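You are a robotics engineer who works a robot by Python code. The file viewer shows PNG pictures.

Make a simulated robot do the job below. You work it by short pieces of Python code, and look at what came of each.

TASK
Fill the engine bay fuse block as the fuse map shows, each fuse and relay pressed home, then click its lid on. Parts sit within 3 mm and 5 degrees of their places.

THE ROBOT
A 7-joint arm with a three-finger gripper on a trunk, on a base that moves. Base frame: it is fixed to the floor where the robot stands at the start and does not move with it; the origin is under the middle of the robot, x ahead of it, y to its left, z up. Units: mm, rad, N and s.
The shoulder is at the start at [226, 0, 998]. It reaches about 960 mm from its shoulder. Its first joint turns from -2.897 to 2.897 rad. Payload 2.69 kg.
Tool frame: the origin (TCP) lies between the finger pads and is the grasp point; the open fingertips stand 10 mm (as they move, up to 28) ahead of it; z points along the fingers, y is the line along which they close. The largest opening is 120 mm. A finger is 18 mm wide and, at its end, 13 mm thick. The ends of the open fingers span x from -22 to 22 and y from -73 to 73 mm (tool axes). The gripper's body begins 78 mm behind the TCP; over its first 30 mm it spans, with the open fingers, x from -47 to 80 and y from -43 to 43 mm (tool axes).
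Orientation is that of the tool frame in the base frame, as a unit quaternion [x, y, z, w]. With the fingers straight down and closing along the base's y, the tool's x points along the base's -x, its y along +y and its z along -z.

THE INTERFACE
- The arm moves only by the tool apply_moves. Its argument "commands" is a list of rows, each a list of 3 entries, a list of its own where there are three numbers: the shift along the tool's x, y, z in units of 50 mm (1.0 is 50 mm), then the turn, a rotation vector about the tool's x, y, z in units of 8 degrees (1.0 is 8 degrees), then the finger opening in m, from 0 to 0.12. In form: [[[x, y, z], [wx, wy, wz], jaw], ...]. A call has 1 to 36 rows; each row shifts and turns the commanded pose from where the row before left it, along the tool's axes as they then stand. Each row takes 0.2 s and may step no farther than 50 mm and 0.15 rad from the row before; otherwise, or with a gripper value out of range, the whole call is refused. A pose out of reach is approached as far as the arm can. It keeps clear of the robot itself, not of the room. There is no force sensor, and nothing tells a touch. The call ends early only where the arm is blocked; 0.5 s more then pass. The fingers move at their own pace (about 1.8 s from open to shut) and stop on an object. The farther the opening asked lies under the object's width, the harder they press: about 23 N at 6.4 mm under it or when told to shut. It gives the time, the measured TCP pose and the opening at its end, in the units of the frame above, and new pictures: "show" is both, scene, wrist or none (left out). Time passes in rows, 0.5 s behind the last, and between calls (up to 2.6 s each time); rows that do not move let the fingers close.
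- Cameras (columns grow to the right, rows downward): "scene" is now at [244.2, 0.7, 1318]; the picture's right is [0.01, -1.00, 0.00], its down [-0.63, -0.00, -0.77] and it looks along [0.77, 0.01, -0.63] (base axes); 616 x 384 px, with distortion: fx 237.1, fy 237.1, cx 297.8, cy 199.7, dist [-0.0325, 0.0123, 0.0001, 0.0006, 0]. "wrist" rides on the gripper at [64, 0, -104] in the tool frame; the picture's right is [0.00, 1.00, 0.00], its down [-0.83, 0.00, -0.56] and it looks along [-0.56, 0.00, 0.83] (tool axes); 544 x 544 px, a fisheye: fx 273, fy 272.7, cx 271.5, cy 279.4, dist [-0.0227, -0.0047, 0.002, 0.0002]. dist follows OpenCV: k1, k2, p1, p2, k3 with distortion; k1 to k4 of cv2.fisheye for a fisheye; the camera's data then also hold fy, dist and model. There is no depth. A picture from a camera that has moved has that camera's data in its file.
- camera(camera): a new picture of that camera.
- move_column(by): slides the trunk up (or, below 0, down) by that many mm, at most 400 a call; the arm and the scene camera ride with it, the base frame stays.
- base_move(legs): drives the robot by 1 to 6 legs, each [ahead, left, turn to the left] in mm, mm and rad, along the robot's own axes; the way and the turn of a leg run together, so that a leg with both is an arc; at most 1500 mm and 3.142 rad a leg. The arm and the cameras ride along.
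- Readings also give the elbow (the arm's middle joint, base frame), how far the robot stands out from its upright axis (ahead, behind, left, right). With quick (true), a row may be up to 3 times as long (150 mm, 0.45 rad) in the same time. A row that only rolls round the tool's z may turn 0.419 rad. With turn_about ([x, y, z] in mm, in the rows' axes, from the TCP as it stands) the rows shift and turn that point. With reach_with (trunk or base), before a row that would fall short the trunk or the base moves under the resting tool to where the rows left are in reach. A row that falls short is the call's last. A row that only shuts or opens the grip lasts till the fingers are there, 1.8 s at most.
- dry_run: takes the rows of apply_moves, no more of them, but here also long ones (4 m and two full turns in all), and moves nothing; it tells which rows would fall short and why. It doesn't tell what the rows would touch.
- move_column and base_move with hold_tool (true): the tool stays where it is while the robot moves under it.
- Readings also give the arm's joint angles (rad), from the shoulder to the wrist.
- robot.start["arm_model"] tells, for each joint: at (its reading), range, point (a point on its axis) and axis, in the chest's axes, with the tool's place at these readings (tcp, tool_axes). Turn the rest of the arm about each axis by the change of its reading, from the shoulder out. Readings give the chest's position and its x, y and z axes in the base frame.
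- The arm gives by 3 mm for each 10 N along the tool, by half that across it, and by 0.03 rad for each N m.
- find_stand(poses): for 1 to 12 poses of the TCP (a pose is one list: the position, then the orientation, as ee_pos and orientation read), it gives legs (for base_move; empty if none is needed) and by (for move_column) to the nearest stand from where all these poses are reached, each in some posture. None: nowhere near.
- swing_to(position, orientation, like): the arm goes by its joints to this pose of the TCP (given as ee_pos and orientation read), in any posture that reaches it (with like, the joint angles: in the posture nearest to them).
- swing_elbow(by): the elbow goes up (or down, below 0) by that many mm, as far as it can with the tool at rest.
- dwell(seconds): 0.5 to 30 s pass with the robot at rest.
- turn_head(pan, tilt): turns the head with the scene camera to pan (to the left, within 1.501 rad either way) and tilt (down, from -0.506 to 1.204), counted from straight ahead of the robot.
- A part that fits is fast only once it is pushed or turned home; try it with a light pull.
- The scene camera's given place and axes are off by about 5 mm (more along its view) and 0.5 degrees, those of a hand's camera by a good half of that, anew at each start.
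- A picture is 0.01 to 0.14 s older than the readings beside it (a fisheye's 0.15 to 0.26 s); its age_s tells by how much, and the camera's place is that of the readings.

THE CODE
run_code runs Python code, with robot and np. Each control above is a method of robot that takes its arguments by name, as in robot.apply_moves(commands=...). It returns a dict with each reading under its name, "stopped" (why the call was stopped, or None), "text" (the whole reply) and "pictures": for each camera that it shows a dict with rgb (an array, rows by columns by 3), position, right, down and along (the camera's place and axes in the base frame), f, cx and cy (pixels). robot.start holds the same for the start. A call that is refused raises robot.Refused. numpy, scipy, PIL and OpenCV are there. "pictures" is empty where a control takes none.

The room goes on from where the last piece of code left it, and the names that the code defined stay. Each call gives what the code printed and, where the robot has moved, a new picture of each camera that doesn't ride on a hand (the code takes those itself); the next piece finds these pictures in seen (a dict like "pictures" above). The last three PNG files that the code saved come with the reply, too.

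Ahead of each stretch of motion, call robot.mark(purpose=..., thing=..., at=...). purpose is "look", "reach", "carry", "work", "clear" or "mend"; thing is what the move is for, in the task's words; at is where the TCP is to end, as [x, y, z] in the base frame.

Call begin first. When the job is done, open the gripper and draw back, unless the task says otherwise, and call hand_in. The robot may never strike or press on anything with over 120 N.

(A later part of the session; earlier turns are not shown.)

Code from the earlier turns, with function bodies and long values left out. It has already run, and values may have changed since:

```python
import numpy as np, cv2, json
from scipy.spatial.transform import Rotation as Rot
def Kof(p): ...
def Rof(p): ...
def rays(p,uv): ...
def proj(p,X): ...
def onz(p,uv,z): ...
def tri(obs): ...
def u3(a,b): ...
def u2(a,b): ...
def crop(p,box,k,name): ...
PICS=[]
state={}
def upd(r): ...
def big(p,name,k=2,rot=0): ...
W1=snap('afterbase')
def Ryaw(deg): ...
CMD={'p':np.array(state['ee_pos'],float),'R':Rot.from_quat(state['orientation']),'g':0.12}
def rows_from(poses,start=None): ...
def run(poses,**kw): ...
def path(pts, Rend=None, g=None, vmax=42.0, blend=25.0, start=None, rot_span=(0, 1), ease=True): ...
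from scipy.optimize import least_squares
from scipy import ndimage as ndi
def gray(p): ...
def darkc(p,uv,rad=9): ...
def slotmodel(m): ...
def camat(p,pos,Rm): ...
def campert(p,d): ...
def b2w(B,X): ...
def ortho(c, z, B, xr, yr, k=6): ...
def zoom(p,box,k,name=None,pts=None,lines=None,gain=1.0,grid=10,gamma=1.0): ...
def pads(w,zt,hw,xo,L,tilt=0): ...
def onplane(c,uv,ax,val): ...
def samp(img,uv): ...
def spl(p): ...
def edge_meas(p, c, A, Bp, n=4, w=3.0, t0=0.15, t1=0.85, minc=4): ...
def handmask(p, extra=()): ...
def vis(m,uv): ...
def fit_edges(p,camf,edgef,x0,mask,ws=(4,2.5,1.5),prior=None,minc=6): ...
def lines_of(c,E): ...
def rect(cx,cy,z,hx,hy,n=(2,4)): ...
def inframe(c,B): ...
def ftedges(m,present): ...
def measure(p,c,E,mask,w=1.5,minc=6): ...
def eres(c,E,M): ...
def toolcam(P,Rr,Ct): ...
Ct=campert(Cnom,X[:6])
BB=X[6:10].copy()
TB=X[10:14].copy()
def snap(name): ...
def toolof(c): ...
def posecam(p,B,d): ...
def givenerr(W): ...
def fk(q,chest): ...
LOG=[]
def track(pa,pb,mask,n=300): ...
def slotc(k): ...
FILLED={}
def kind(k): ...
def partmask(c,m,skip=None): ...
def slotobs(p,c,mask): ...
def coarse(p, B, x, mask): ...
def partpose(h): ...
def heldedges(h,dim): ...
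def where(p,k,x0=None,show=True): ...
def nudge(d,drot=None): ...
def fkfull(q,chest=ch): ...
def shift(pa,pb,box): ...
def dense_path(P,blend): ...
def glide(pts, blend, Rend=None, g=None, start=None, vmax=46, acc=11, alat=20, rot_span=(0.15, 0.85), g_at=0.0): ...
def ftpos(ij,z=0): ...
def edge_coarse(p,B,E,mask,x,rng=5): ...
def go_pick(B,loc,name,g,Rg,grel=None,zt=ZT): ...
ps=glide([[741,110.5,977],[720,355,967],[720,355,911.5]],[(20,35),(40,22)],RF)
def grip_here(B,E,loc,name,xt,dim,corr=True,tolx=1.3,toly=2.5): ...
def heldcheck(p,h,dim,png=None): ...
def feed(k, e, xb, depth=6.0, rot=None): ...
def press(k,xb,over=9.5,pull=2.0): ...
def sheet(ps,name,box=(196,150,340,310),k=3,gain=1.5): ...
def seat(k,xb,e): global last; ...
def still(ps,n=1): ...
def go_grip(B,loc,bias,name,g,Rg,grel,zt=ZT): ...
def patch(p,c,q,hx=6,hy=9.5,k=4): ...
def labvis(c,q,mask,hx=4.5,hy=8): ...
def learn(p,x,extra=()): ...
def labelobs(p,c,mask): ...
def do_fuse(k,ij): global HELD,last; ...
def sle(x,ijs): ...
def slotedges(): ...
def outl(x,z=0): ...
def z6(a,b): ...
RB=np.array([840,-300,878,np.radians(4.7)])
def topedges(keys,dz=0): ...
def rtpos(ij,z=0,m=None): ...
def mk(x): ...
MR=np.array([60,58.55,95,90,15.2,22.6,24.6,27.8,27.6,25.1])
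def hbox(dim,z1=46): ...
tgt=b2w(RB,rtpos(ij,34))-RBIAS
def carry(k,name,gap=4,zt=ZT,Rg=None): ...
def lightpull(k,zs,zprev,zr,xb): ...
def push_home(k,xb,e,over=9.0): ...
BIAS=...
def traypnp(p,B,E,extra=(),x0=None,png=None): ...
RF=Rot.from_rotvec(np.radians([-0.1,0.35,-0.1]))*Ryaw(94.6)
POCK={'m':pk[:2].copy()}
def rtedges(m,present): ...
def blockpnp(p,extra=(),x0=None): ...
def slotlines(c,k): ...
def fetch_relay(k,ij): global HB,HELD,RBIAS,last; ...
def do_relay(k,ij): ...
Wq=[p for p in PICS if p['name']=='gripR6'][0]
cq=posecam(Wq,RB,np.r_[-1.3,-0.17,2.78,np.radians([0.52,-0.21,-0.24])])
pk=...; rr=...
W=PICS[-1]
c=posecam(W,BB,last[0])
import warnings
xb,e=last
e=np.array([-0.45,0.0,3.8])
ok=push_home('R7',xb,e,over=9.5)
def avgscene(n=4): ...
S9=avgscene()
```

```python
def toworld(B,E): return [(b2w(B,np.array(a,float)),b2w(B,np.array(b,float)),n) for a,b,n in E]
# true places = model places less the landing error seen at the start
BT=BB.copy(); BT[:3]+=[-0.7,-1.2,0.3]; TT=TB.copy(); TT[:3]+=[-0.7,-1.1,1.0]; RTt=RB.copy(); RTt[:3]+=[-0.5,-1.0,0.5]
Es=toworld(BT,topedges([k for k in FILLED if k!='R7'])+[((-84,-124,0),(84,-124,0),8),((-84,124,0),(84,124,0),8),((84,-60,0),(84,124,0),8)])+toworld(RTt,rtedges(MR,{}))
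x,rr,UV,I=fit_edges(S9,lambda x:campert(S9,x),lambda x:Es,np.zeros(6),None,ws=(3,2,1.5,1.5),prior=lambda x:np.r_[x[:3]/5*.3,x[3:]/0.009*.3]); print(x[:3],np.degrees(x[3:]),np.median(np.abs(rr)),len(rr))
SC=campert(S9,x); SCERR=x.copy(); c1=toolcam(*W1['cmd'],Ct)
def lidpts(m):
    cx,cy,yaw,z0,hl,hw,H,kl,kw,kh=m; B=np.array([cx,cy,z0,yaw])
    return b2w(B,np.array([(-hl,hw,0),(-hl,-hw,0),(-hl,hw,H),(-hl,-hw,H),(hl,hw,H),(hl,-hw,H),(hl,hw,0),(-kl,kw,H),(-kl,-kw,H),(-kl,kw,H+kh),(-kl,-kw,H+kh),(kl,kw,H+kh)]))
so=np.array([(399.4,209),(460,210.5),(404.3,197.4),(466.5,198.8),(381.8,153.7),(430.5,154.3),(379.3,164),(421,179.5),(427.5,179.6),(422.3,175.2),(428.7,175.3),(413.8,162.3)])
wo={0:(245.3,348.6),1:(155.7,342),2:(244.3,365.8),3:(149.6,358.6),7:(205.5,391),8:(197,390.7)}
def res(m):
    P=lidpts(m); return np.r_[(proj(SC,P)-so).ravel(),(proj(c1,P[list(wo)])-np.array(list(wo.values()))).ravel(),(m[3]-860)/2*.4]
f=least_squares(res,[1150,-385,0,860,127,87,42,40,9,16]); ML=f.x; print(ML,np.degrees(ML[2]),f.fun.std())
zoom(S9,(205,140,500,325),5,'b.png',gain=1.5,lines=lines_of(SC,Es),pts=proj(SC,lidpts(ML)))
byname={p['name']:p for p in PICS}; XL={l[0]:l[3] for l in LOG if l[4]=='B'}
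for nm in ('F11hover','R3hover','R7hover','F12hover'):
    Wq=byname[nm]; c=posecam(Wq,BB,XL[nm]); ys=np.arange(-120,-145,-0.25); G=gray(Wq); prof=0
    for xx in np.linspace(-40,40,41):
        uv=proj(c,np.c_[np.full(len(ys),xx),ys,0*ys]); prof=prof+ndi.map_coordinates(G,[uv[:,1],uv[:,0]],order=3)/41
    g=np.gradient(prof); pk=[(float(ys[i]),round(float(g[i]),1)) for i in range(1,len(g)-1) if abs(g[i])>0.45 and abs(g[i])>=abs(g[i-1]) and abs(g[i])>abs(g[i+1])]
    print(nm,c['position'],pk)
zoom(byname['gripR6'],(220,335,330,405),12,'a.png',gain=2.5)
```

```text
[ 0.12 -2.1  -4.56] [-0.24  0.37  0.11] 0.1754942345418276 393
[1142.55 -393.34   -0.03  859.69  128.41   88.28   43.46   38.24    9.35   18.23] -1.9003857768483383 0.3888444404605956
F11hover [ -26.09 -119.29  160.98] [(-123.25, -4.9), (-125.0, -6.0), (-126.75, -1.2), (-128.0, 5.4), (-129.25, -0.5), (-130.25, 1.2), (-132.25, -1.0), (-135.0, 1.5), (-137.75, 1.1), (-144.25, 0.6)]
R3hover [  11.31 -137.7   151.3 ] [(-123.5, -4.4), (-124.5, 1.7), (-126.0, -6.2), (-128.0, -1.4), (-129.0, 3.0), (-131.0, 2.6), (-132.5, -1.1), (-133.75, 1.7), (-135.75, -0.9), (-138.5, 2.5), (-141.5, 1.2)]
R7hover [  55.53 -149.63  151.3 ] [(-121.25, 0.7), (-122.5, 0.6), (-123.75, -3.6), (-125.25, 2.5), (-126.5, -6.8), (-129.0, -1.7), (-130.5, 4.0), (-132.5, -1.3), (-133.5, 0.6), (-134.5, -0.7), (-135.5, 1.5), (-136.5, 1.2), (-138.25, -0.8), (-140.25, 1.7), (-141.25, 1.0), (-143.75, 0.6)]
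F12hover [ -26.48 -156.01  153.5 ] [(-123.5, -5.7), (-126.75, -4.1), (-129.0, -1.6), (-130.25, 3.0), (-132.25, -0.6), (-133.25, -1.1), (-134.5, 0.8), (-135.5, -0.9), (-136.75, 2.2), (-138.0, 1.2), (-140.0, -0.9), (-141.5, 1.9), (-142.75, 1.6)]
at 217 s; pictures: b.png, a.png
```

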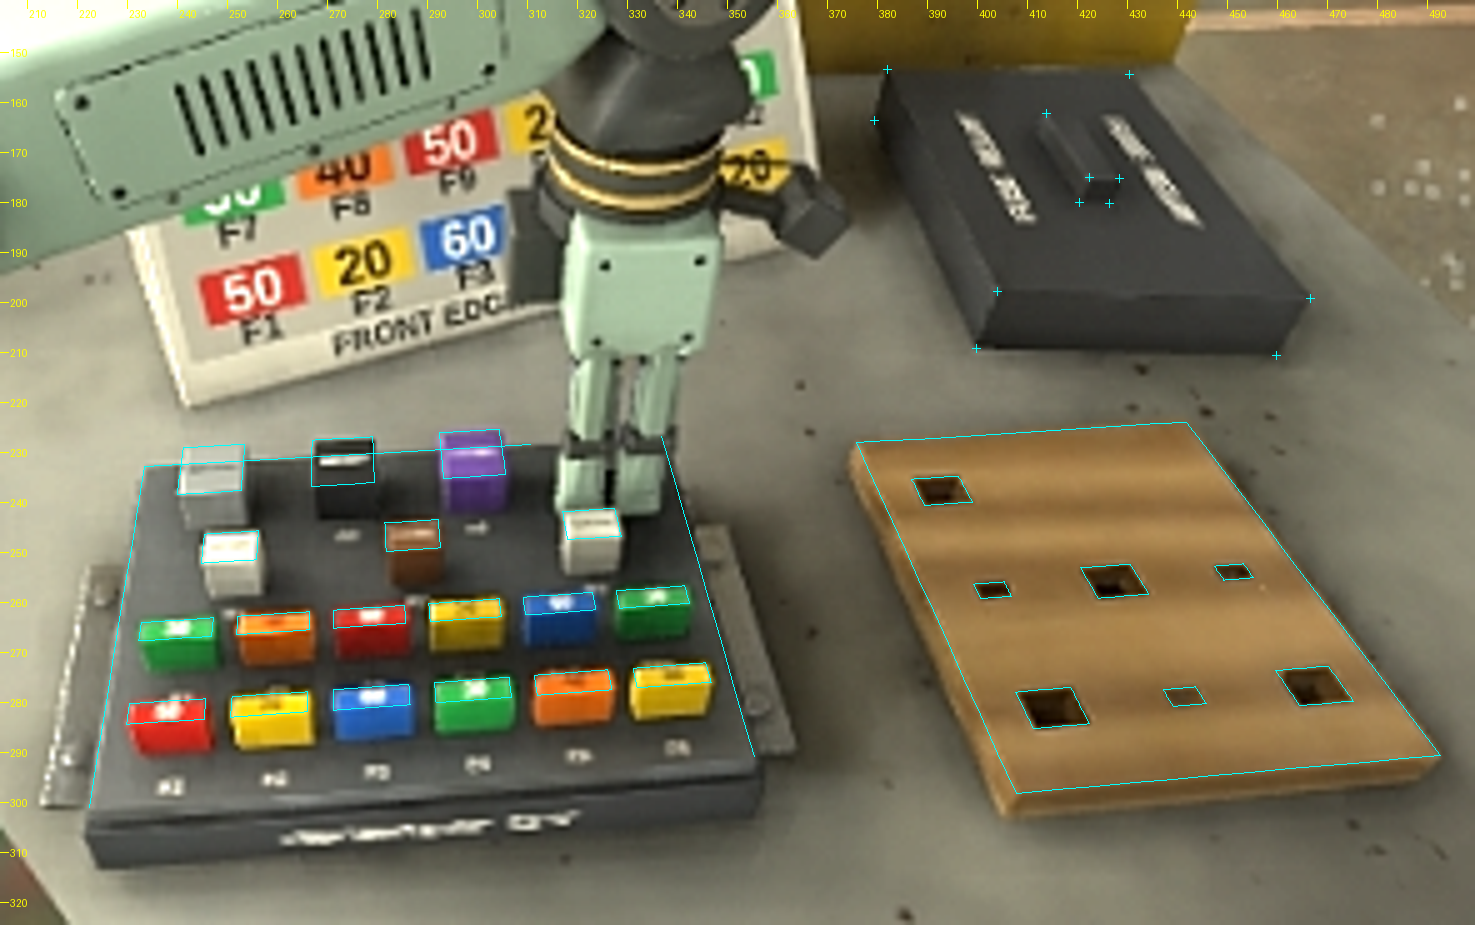

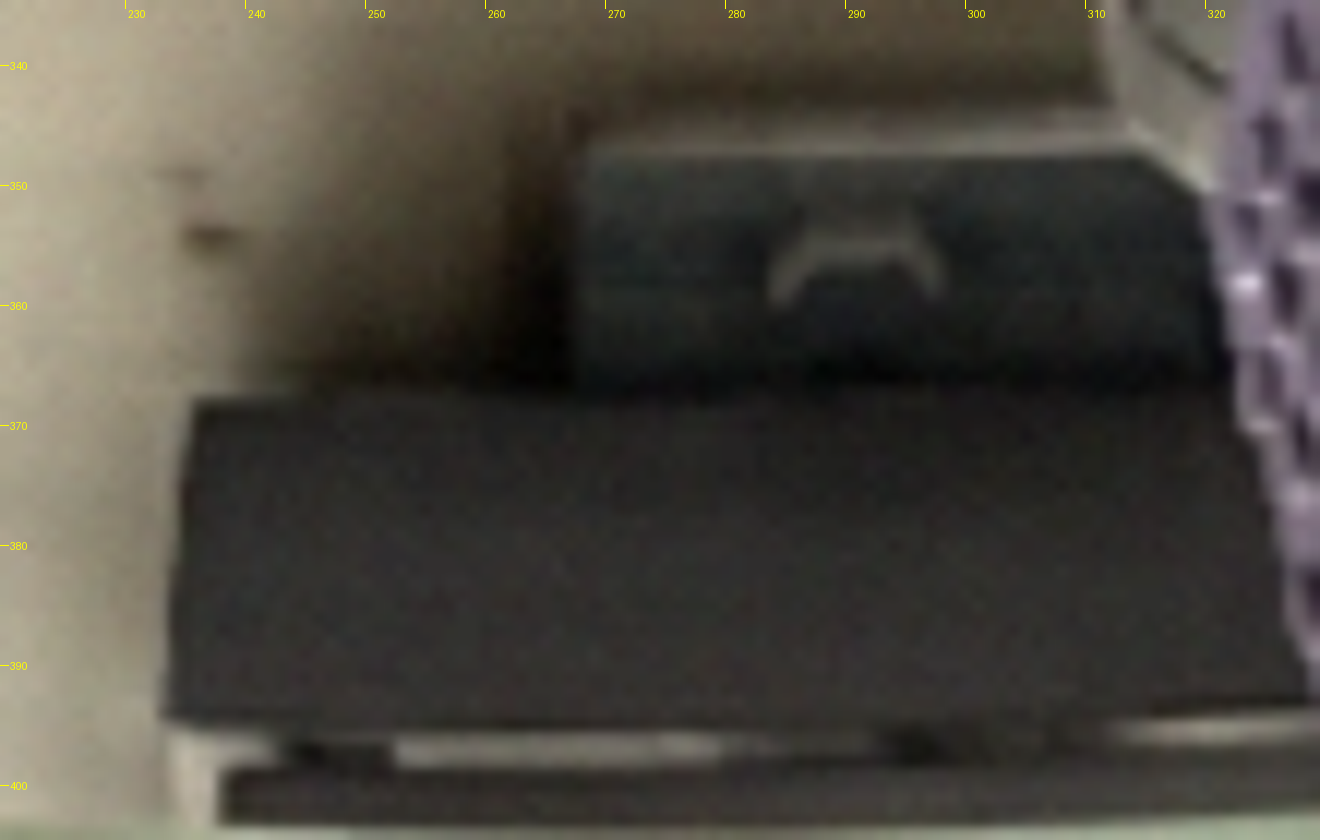

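```python
ql=[float(v) for v in Ryaw(-1.9).as_quat()]; qb=[float(v) for v in Ryaw(94.8).as_quat()]
print(robot.find_stand(poses=[[1142,-393,933]+ql,[1142,-393,1025]+ql,[809,20,1030]+qb,[809,20,950]+qb])['text'])
P0=CMD['p'].copy()
robot.mark(purpose='clear',thing='let go of the relay in R7',at=[float(P0[0]),float(P0[1]),1020.])
run([(P0,CMD['R'],0.035)])
run(glide([[P0[0],P0[1],1020]],[],RF)); upd(robot.dwell(seconds=0.5))
WA=snap('allparts'); big(WA,'w.png')
x,rr,X3,UV=blockpnp(WA,(),np.r_[-1.4,1.1,2,0,0,0]); print(x[:3],np.degrees(x[3:]),len(rr)); c=posecam(WA,BB,x); XA=x
zoom(WA,(200,120,450,400),5,'a.png',gain=1.4,lines=lines_of(c,topedges(FILLED)+rect(0,0,0,84,123.6)))
S10=avgscene(); zoom(S10,(205,215,375,325),9,'b.png',gain=1.4,lines=lines_of(campert(S10,SCERR),toworld(BT,topedges(FILLED))))
```

```text
legs: [[225.0, -150.0, 0.0]]
by: 0.0
t 218.0 rows 1 cmd [875.68 -62.24 938.35] ee [874.1, -63.2, 940.5] err [-1.58 -0.96  2.15] rot err [-0.15 -0.12  0.12] grip 35.0 stopped None
t 219.7 rows 6 cmd [ 875.68  -62.24 1020.  ] ee [874.5, -63.2, 1022.4] err [-1.18 -0.96  2.4 ] rot err [-0.15 -0.12  0.12] grip 35.0 stopped None
[-1.44  1.75  2.63] [-0.18 -0.56  0.31] 1
at 220 s; pictures: scene, w.png, a.png, b.png
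```

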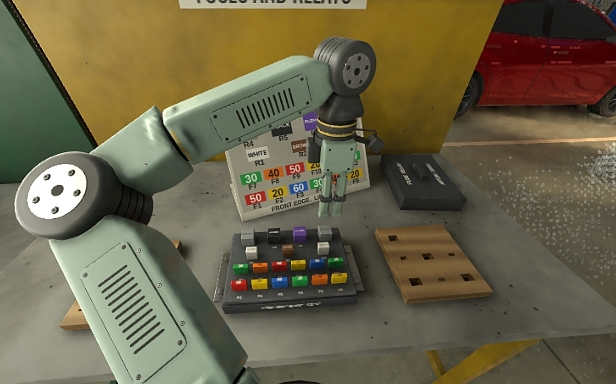

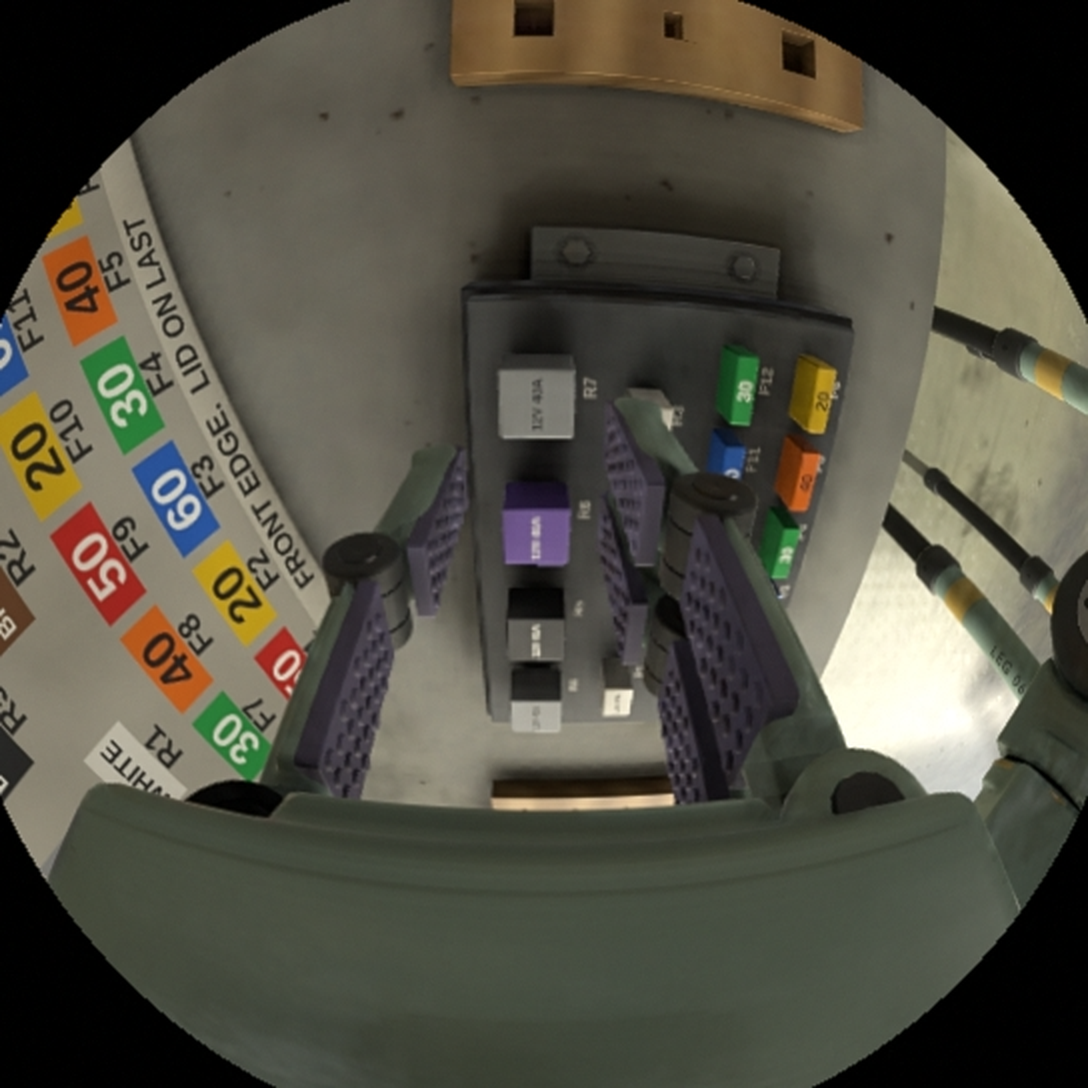

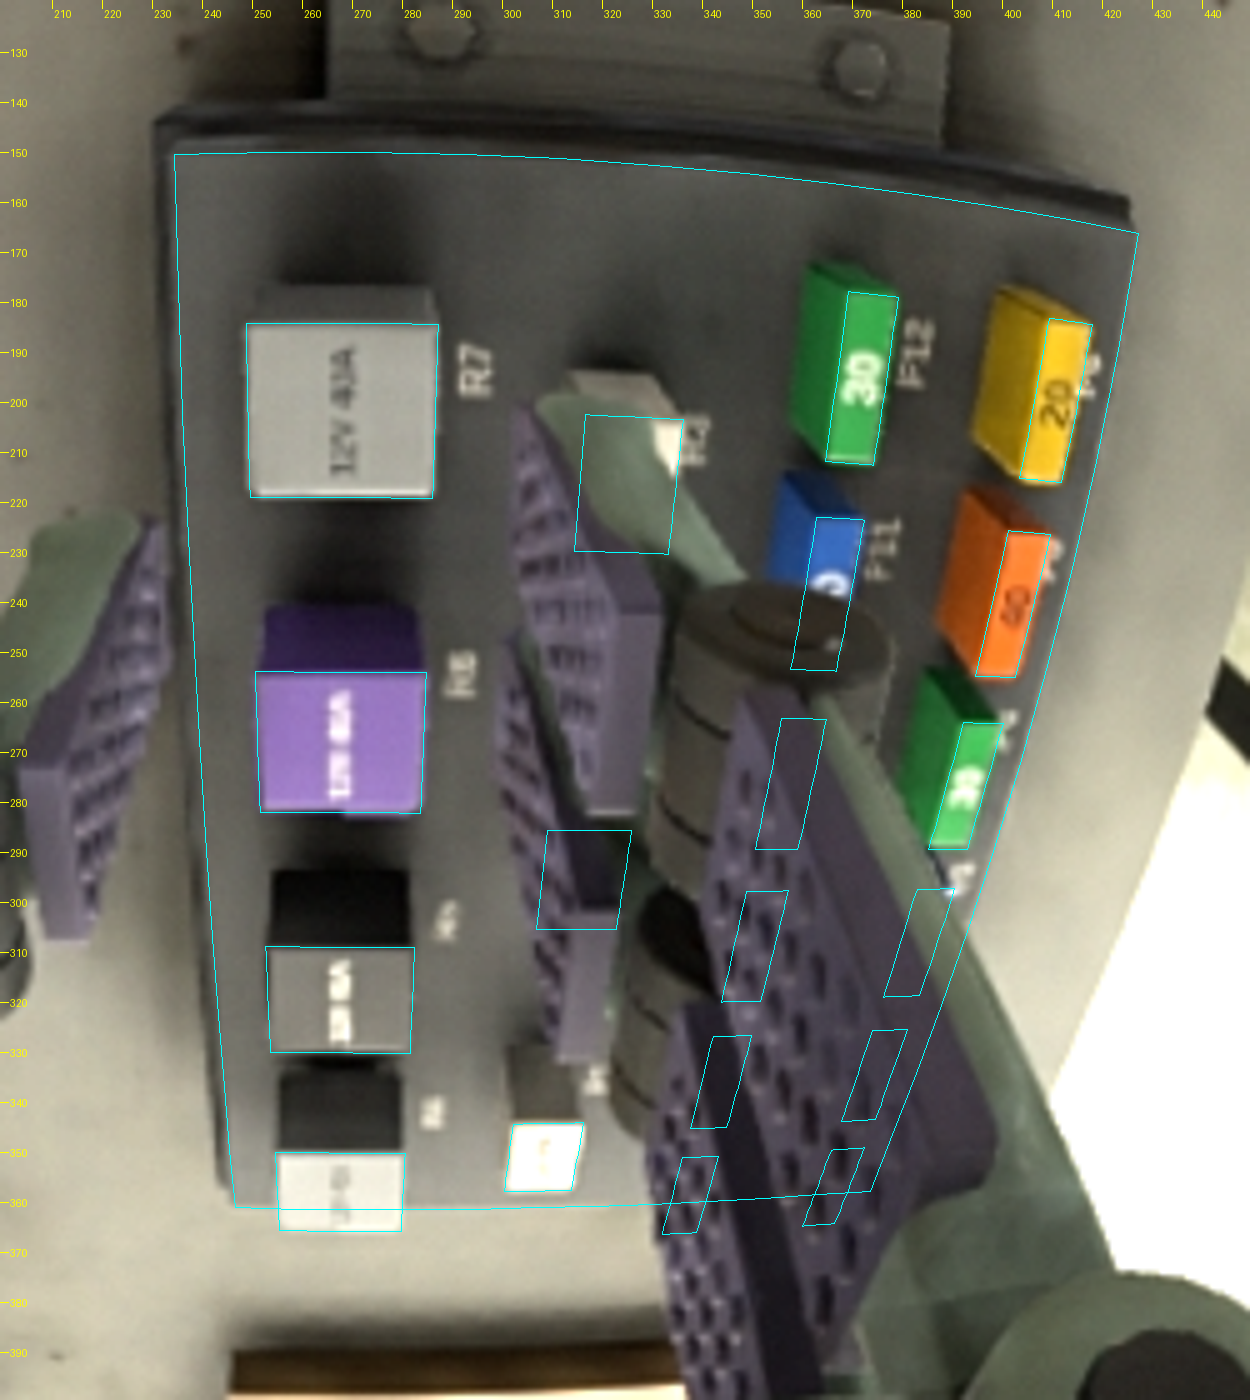

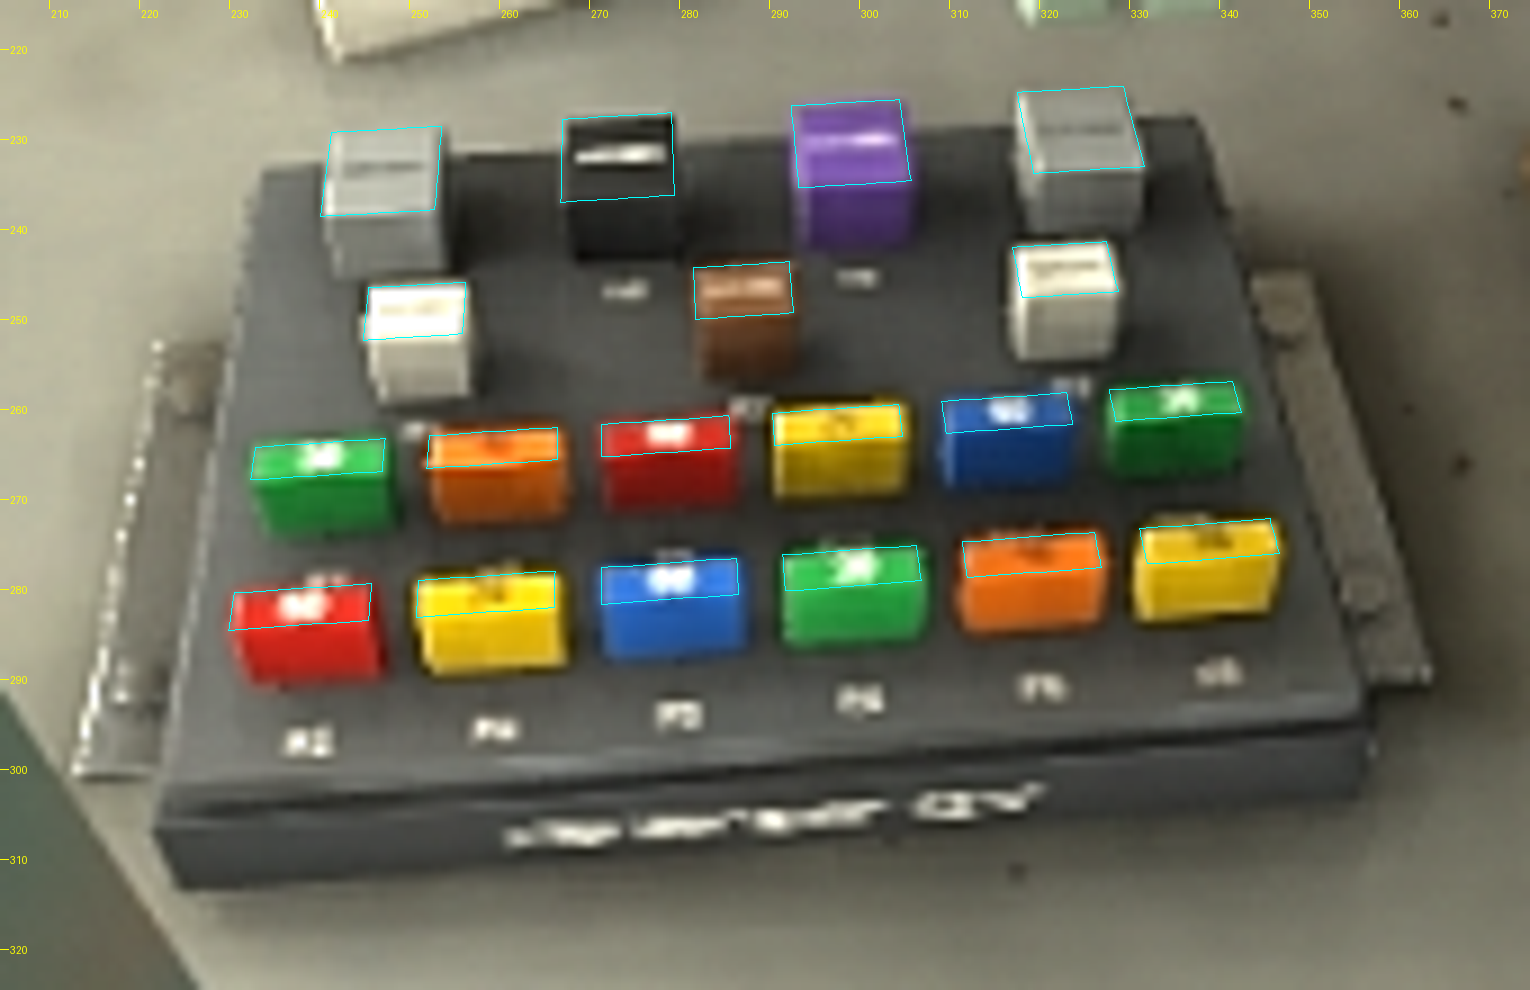

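```python
for D in ([85,-200],[85,-280],[60,-330]):
    o=np.array([D[0],D[1],0.])
    poses=[(np.array([1142,-393,1000.])-o,Ryaw(-1.9),.035),(np.array([1142,-393,933.])-o,Ryaw(-1.9),.035),(np.array([1142,-393,985.])-o,Ryaw(-1.9),.035),(np.array([900,-330,1025.])-o,Ryaw(40),.035),(np.array([809,20,1025.])-o,Ryaw(94.8),.035),(np.array([809,20,945.])-o,Ryaw(94.8),.035)]
    rows,_=rows_from(poses); print(D,robot.dry_run(commands=rows)['text'], 'shoulder to lid',np.hypot(1142-486-D[0],-393-D[1]),'to block',np.hypot(809-486-D[0],20-D[1]))
c=posecam(WA,np.zeros(4),XA)
print('bench edge',onz(c,[u2(945,130),u2(936,305),u2(903,450),u2(880,520)],860))
print('table',onz(SC,[(20,381),(300,362),(600,330)],860))
zoom(S10,(200,70,400,230),7,'a.png')
```

```text
[85, -200] every row is in reach shoulder to lid 602.7354311802153 to block 324.1049212832166
[85, -280] every row is in reach shoulder to lid 582.0738784724839 to block 382.94124875756074
[60, -330] every row is in reach shoulder to lid 599.3204485081416 to block 437.80018273180286
bench edge [[ 666.86 -249.74  860.  ]
 [ 655.44 -139.02  860.  ]
 [ 650.14  -45.89  860.  ]
 [ 647.97    3.81  860.  ]]
table [[ 604.81  443.18  860.  ]
 [ 631.66   -4.78  860.  ]
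 [ 682.1  -562.16  860.  ]]
at 220 s; pictures: scene, a.png
```

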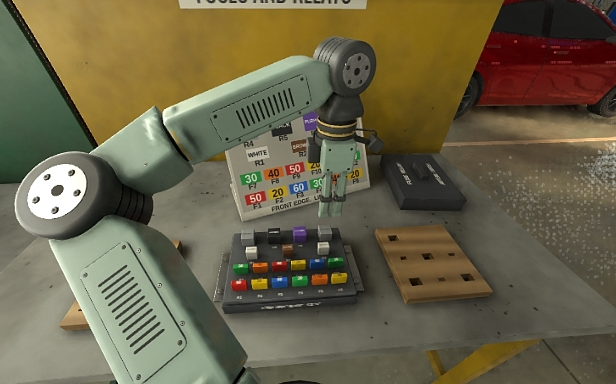

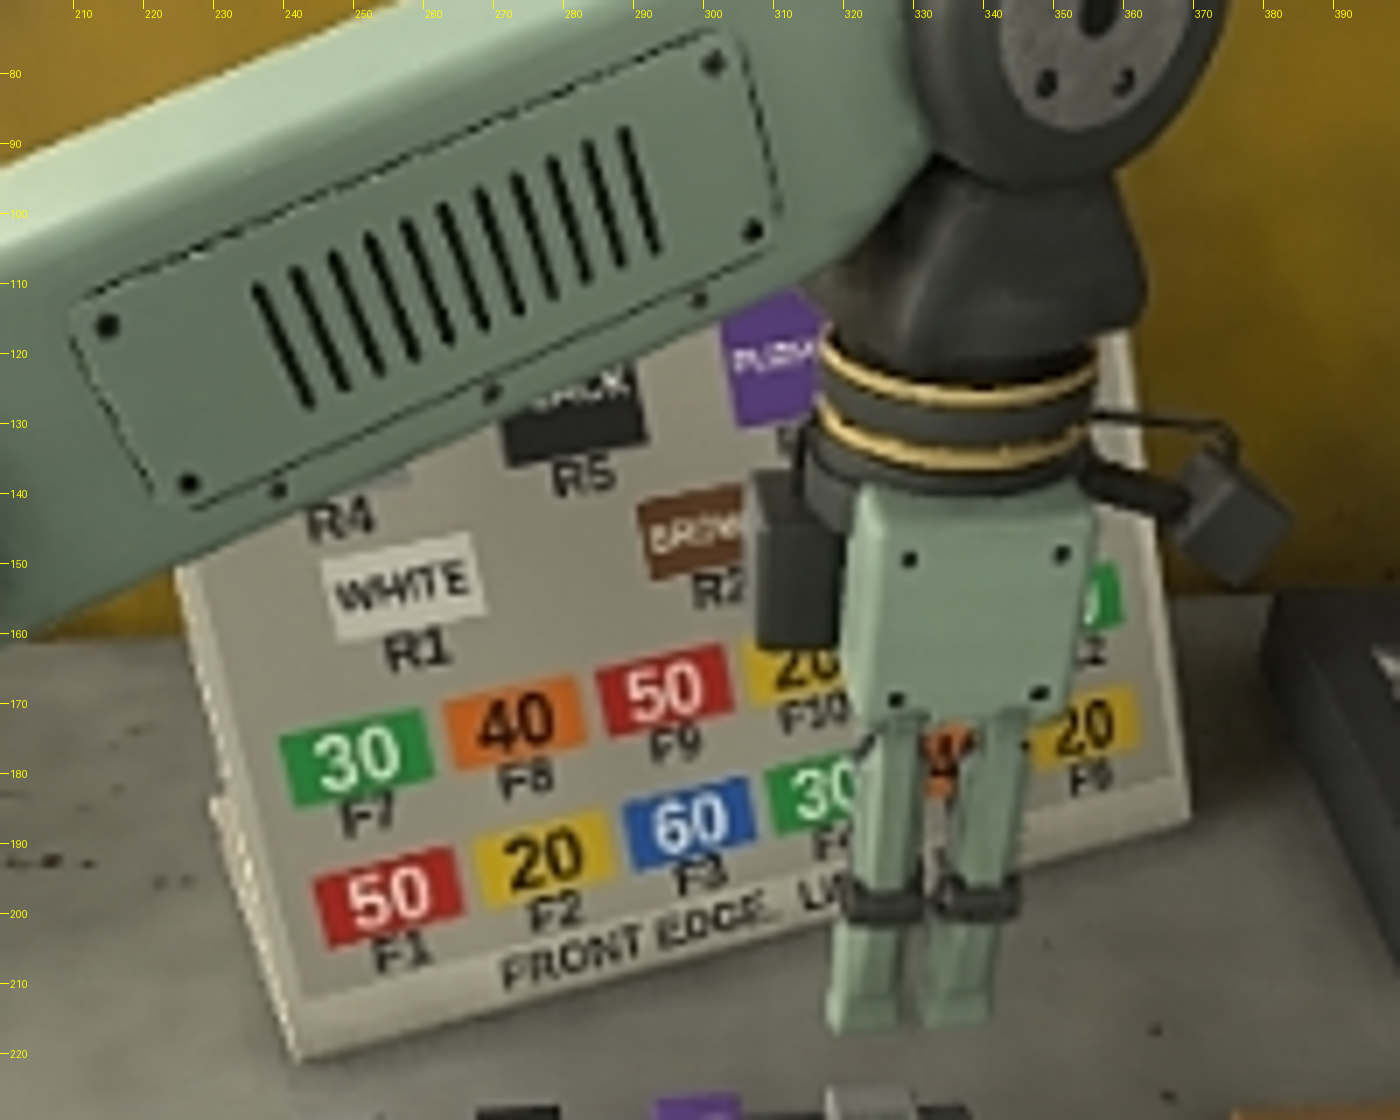

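```python
SC10=campert(S10,SCERR); MAPB=onz(SC10,[(241.8,221),(369.3,186.5)],860); print(MAPB)
robot.mark(purpose='reach',thing='fuse block lid',at=[1142,-393,934])
r=upd(robot.base_move(legs=[[75,-220,0]])); print(r['text'])
upd(robot.dwell(seconds=0.5))
S11=avgscene(); print(S10['position'],S11['position'],np.degrees(Rot.from_matrix(Rof(S11)@Rof(S10).T).as_rotvec()))
dR=Rot.from_matrix(Rof(S11)@Rof(S10).T); dR=Rot.from_rotvec([0,0,dR.as_rotvec()[2]])
CMD['p']=S11['position']+dR.apply(CMD['p']-S10['position']); CMD['p'][2]=1020; CMD['R']=dR*CMD['R']; print(CMD['p'],np.array(state['ee_pos'])-CMD['p'])
WB=snap('afterbase2'); big(WB,'w.png')
Es=toworld(BT,topedges(FILLED)+[((-84,-124,0),(84,-124,0),8),((-84,124,0),(84,124,0),8)])+toworld(RTt,rtedges(MR,{}))
zoom(S11,(60,130,440,384),4,'b.png',gain=1.4,lines=lines_of(campert(S11,SCERR),Es),pts=proj(campert(S11,SCERR),lidpts(ML)))
```

```text
[[ 968.14  153.42  860.  ]
 [1129.72 -236.92  860.  ]]
time_s: 222.6
ee_pos: [947.0, -284.2, 1021.1]
orientation: [0.735, -0.678, 0.0, 0.003]
grip_width: 35.0
joint angles: [-0.913, 1.943, 1.108, 1.916, 1.04, 1.841, 0.321]
elbow: [786.6, 19.0, 1141.2]
trunk travel left (down, up): [-575.0, 38.0]
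robot x, y, heading: [335.8, -224.3, -0.001]
stands out: [663.0, 306.0, 306.0, 306.0]
chest position: [459.1, -221.0, 998.6]
chest axes: [[1.0, -0.0029, 0.0001], [0.0029, 1.0, -0.0001], [-0.0001, 0.0001, 1.0]]
head pan, tilt: [0.007, 0.688]
[ 504.1    0.2 1317.9] [ 577.6 -221.6 1317.9] [ 0.    0.   -0.09]
[ 949.09 -284.59 1020.  ] [-1.99 -0.11  1.  ]
at 223 s; pictures: scene, w.png, b.png
```

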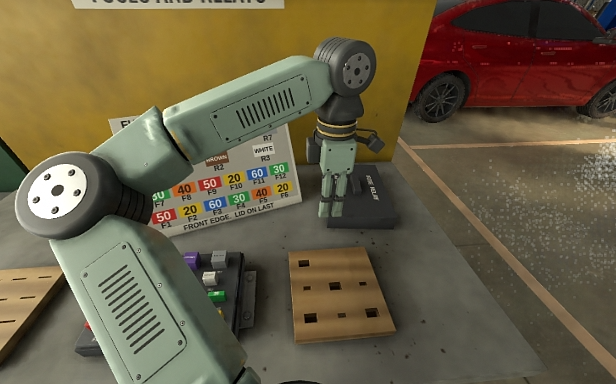

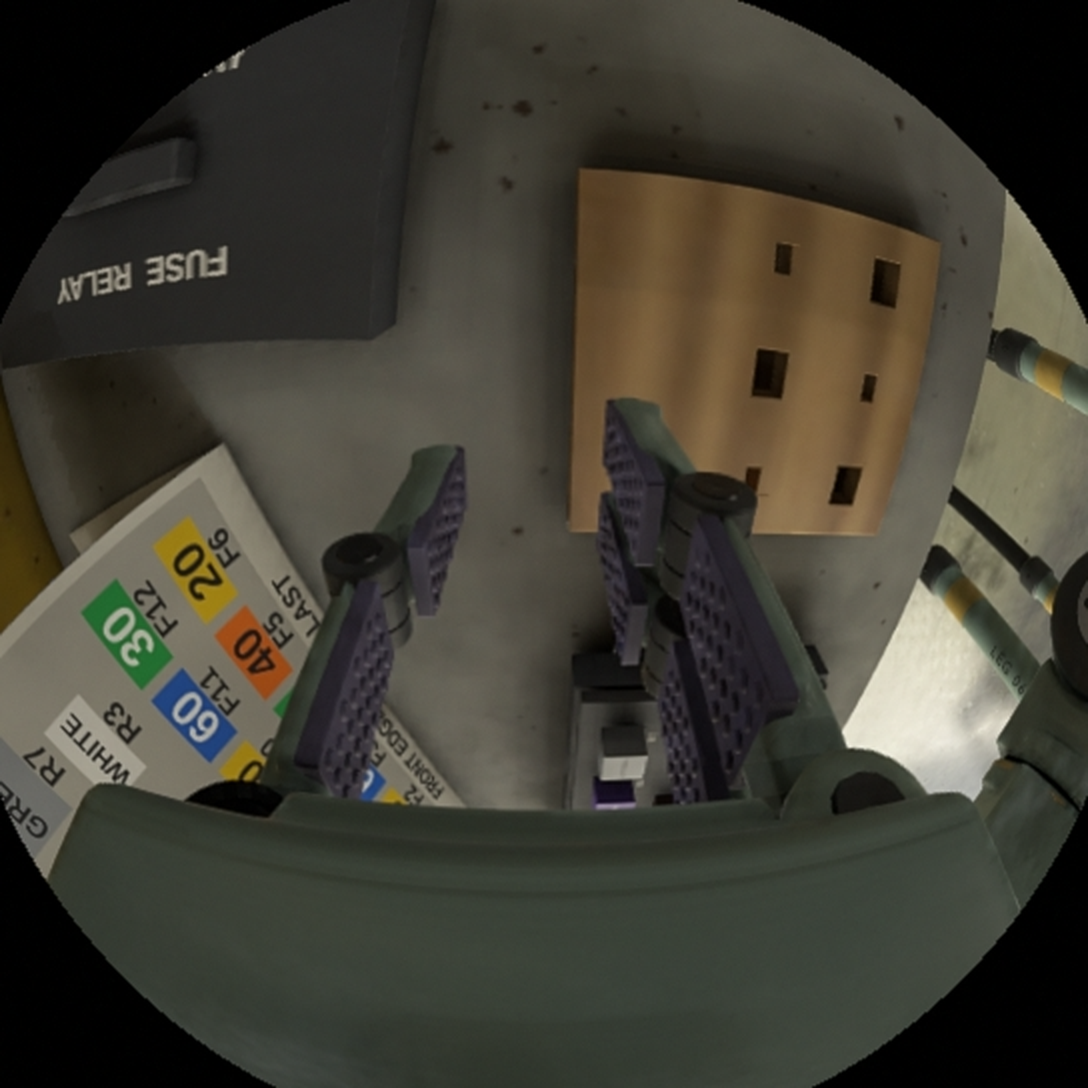

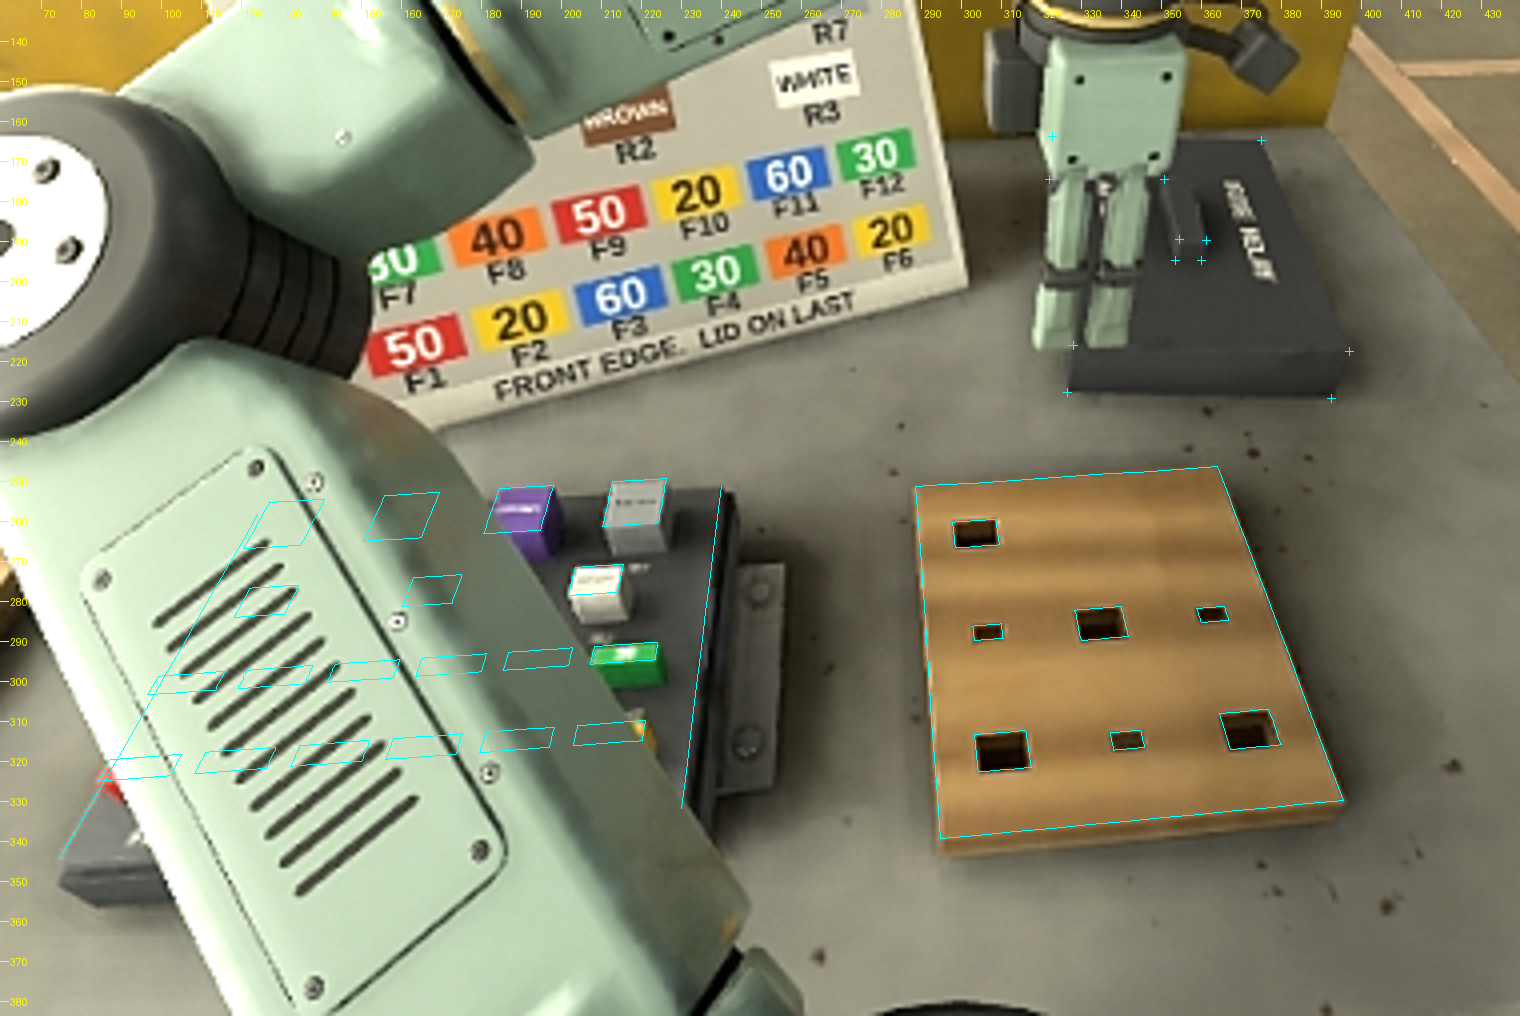

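```python
xB,Pt,Rt=traypnp(WB,RTt,rtedges(MR,{}),(),np.r_[-2,0,2,0,0,0])
RL=Rot.from_rotvec(np.radians([-0.1,0.25,-0.1]))*Ryaw(-1.9)
tgt=np.array([ML[0],ML[1],985])-xB[:3]
ps=glide([[tgt[0],tgt[1],1020],tgt],[(60,28)],RL,0.038,rot_span=(0.0,0.85),vmax=35)
print(robot.dry_run(commands=rows_from(ps)[0])['text'])
run(ps); upd(robot.dwell(seconds=0.5)); print(state['joint angles'],state['elbow'])
def avgsnap(name,n=4):
    ps=[snap(name) for i in range(n)]; del PICS[-n:]; q=ps[0]; q['rgb']=np.mean([p['rgb'].astype(float) for p in ps],0).round().astype(np.uint8); PICS.append(q); return q
WL=avgsnap('lidhover'); zoom(WL,(0,0,544,420),3,'w.png',gain=1.8,grid=20)
```

```text
Traceback (most recent call last):
  File "code71", line 2, in <module>
    xB,Pt,Rt=traypnp(WB,RTt,rtedges(MR,{}),(),np.r_[-2,0,2,0,0,0])
             ~~~~~~~^^^^^^^^^^^^^^^^^^^^^^^^^^^^^^^^^^^^^^^^^^^^^^
  File "code58", line 19, in traypnp
    x0=x0.copy(); x0[3:]=RPRI; m=handmask(p,extra); x=edge_coarse(p,B,E,m,x0,3)
                                                      ~~~~~~~~~~~^^^^^^^^^^^^^^
  File "code34", line 39, in edge_coarse
    x=x.copy(); x[:3]-=Rot.from_euler('z',B[3]).apply(best[1:]); return x
                ^^^^^^^^^^^^^^^^^^^^^^^^^^^^^^^^^^^^^^^^^^^^^^^
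numpy._core._exceptions._UFuncOutputCastingError: Cannot cast ufunc 'subtract' output from dtype('float64') to dtype('int64') with casting rule 'same_kind'
at 223 s; pictures: none, as the robot has not moved
```

```python
xB,Pt,Rt=traypnp(WB,RTt,rtedges(MR,{}),(),np.r_[-2.,0,2,0,0,0])
assert np.abs(xB[:3]).max()<4
RL=Rot.from_rotvec(np.radians([-0.1,0.25,-0.1]))*Ryaw(-1.9)
tgt=np.array([ML[0],ML[1],985])-xB[:3]
ps=glide([[tgt[0],tgt[1],1020],tgt],[(60,28)],RL,0.038,rot_span=(0.0,0.85),vmax=35)
t=robot.dry_run(commands=rows_from(ps)[0])['text']; print(t); assert 'every row' in t
run(ps); upd(robot.dwell(seconds=0.5)); print(state['joint angles'],state['elbow'])
def avgsnap(name,n=4):
    ps=[snap(name) for i in range(n)]; del PICS[-n:]; q=ps[0]; q['rgb']=np.mean([p['rgb'].astype(float) for p in ps],0).round().astype(np.uint8); PICS.append(q); return q
WL=avgsnap('lidhover'); zoom(WL,(0,0,544,420),3,'w.png',gain=1.8,grid=20)
```

```text
afterbase2 pose err [-1.18 -1.34  1.92] [ 0.23 -0.24  0.19] n 98 med 0.07 tool [112.48   4.43 143.42]
every row is in reach
t 226.4 rows 14 cmd [1143.74 -391.99  983.08] ee [1143.4, -391.4, 984.8] err [-0.34  0.59  1.72] rot err [ 0.1  -0.25  0.05] grip 38.2 stopped None
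[-0.311, 1.864, 1.37, 1.124, 1.382, 1.869, 2.299] [891.0, -152.3, 1105.2]
at 227 s; pictures: scene, w.png
```

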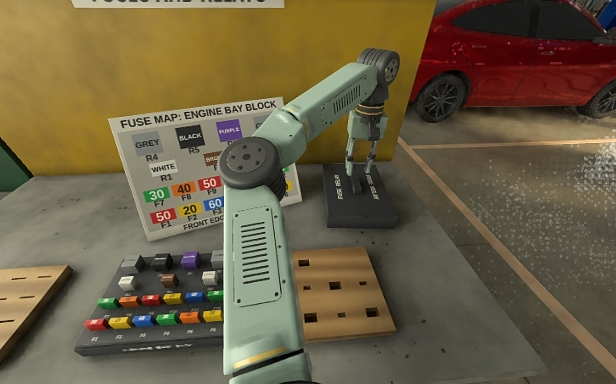

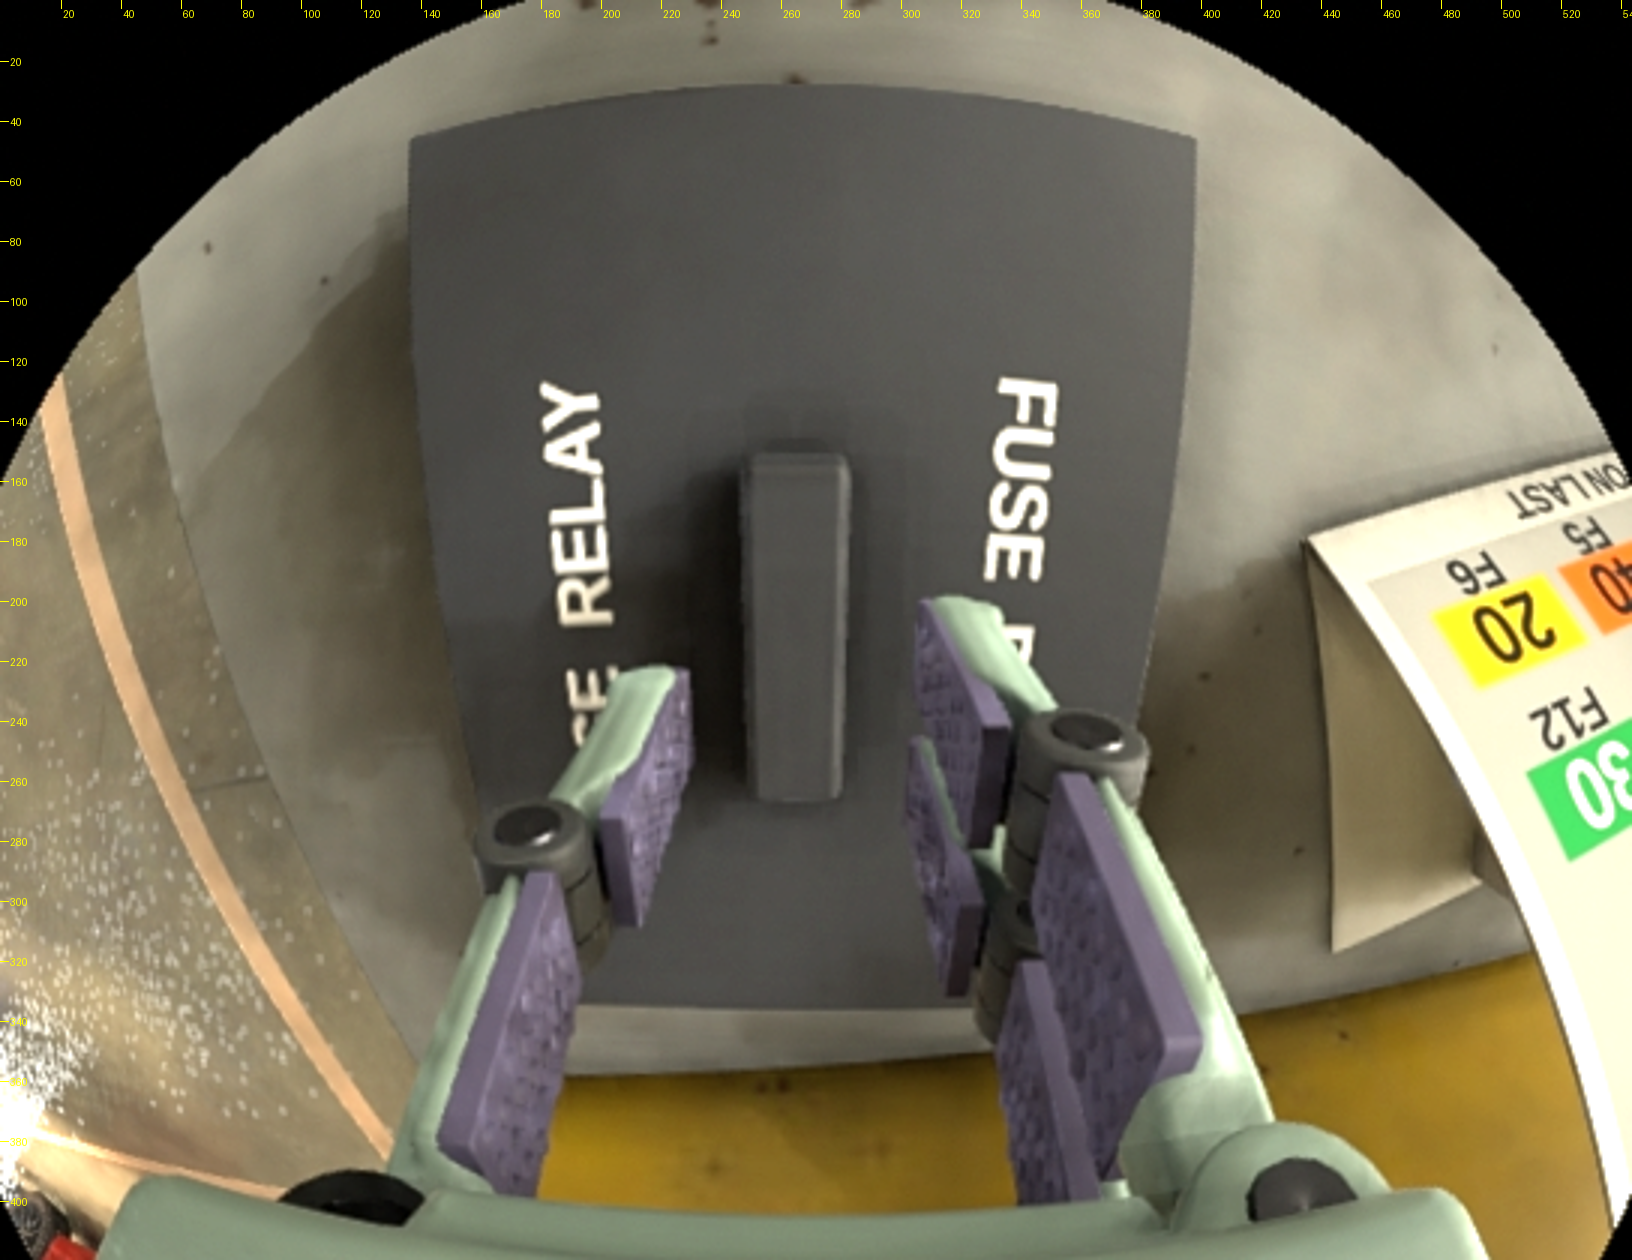

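```python
LB=np.array([ML[0],ML[1],ML[3]+ML[6],ML[2]]); mL=handmask(WL)
x,rr,UV,I=fit_edges(WL,lambda x:posecam(WL,LB,x[:6]),lambda x:rect(0,0,0,x[6],88.2,(24,24)),np.r_[xB[:3],0,0,0,128.2],mL,ws=(5,3,2,1.5),prior=lambda x:(x[3:6]-np.radians([.1,-.25,.1]))/0.004*.3)
print(x[:3],np.degrees(x[3:6]),x[6],np.median(np.abs(rr)),np.bincount(I)); xL=x[:6].copy(); HL=x[6]; cL=posecam(WL,LB,xL); Pl,Rl=toolof(cL); print('tool in lid',Pl,np.degrees((Rl*Ryaw(0).inv()).as_rotvec()))
kk,rr,UVk,Ik=fit_edges(WL,lambda x:cL,lambda x:rect(0,x[3],x[2],x[0],x[1],(10,4))+[((-x[0],-8,0),(-x[0],8,0),3)],[38,9.5,18,0],mL,ws=(4,2,1.5),minc=2,prior=lambda x:[(x[2]-18)/2*.3]); print(kk,np.c_[Ik,rr].T)
zoom(WL,(225,130,305,285),8,'a.png',gain=2.6,pts=UVk,lines=lines_of(cL,rect(0,kk[3],kk[2],kk[0],kk[1])+rect(0,kk[3],0,kk[0],kk[1])))
zoom(WL,(100,10,440,360),4,'b.png',gain=1.8,pts=UV,lines=lines_of(cL,rect(0,0,0,HL,88.2)))
```

```text
[0.3  0.37 1.64] [ 0.08 -0.03  0.24] 127.88890024129917 0.08015023393453803 [13 14 23 17]
tool in lid [ 1.43  1.76 81.56] [-0.03  0.22  0.14]
[38.67 10.82 19.65 -0.07] [[ 0.    0.    0.    0.    0.    0.    0.    0.    0.    0.    1.    1.    1.    1.    1.    1.    1.    1.    1.    1.    2.    2.    2.    2.    3.    3.
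   3.    3.    4.    4.    4.  ]
 [ 0.11  0.06 -0.23 -0.14  0.23  0.1  -0.15 -0.22  0.07  0.11 -0.04  0.03  0.12 -0.06 -0.1   0.01  0.18  0.23 -0.18 -0.16 -0.22 -0.21 -0.1   0.01  0.51 -0.12
  -0.1   0.03  0.25  0.21  0.23]]
at 227 s; pictures: a.png, b.png
```

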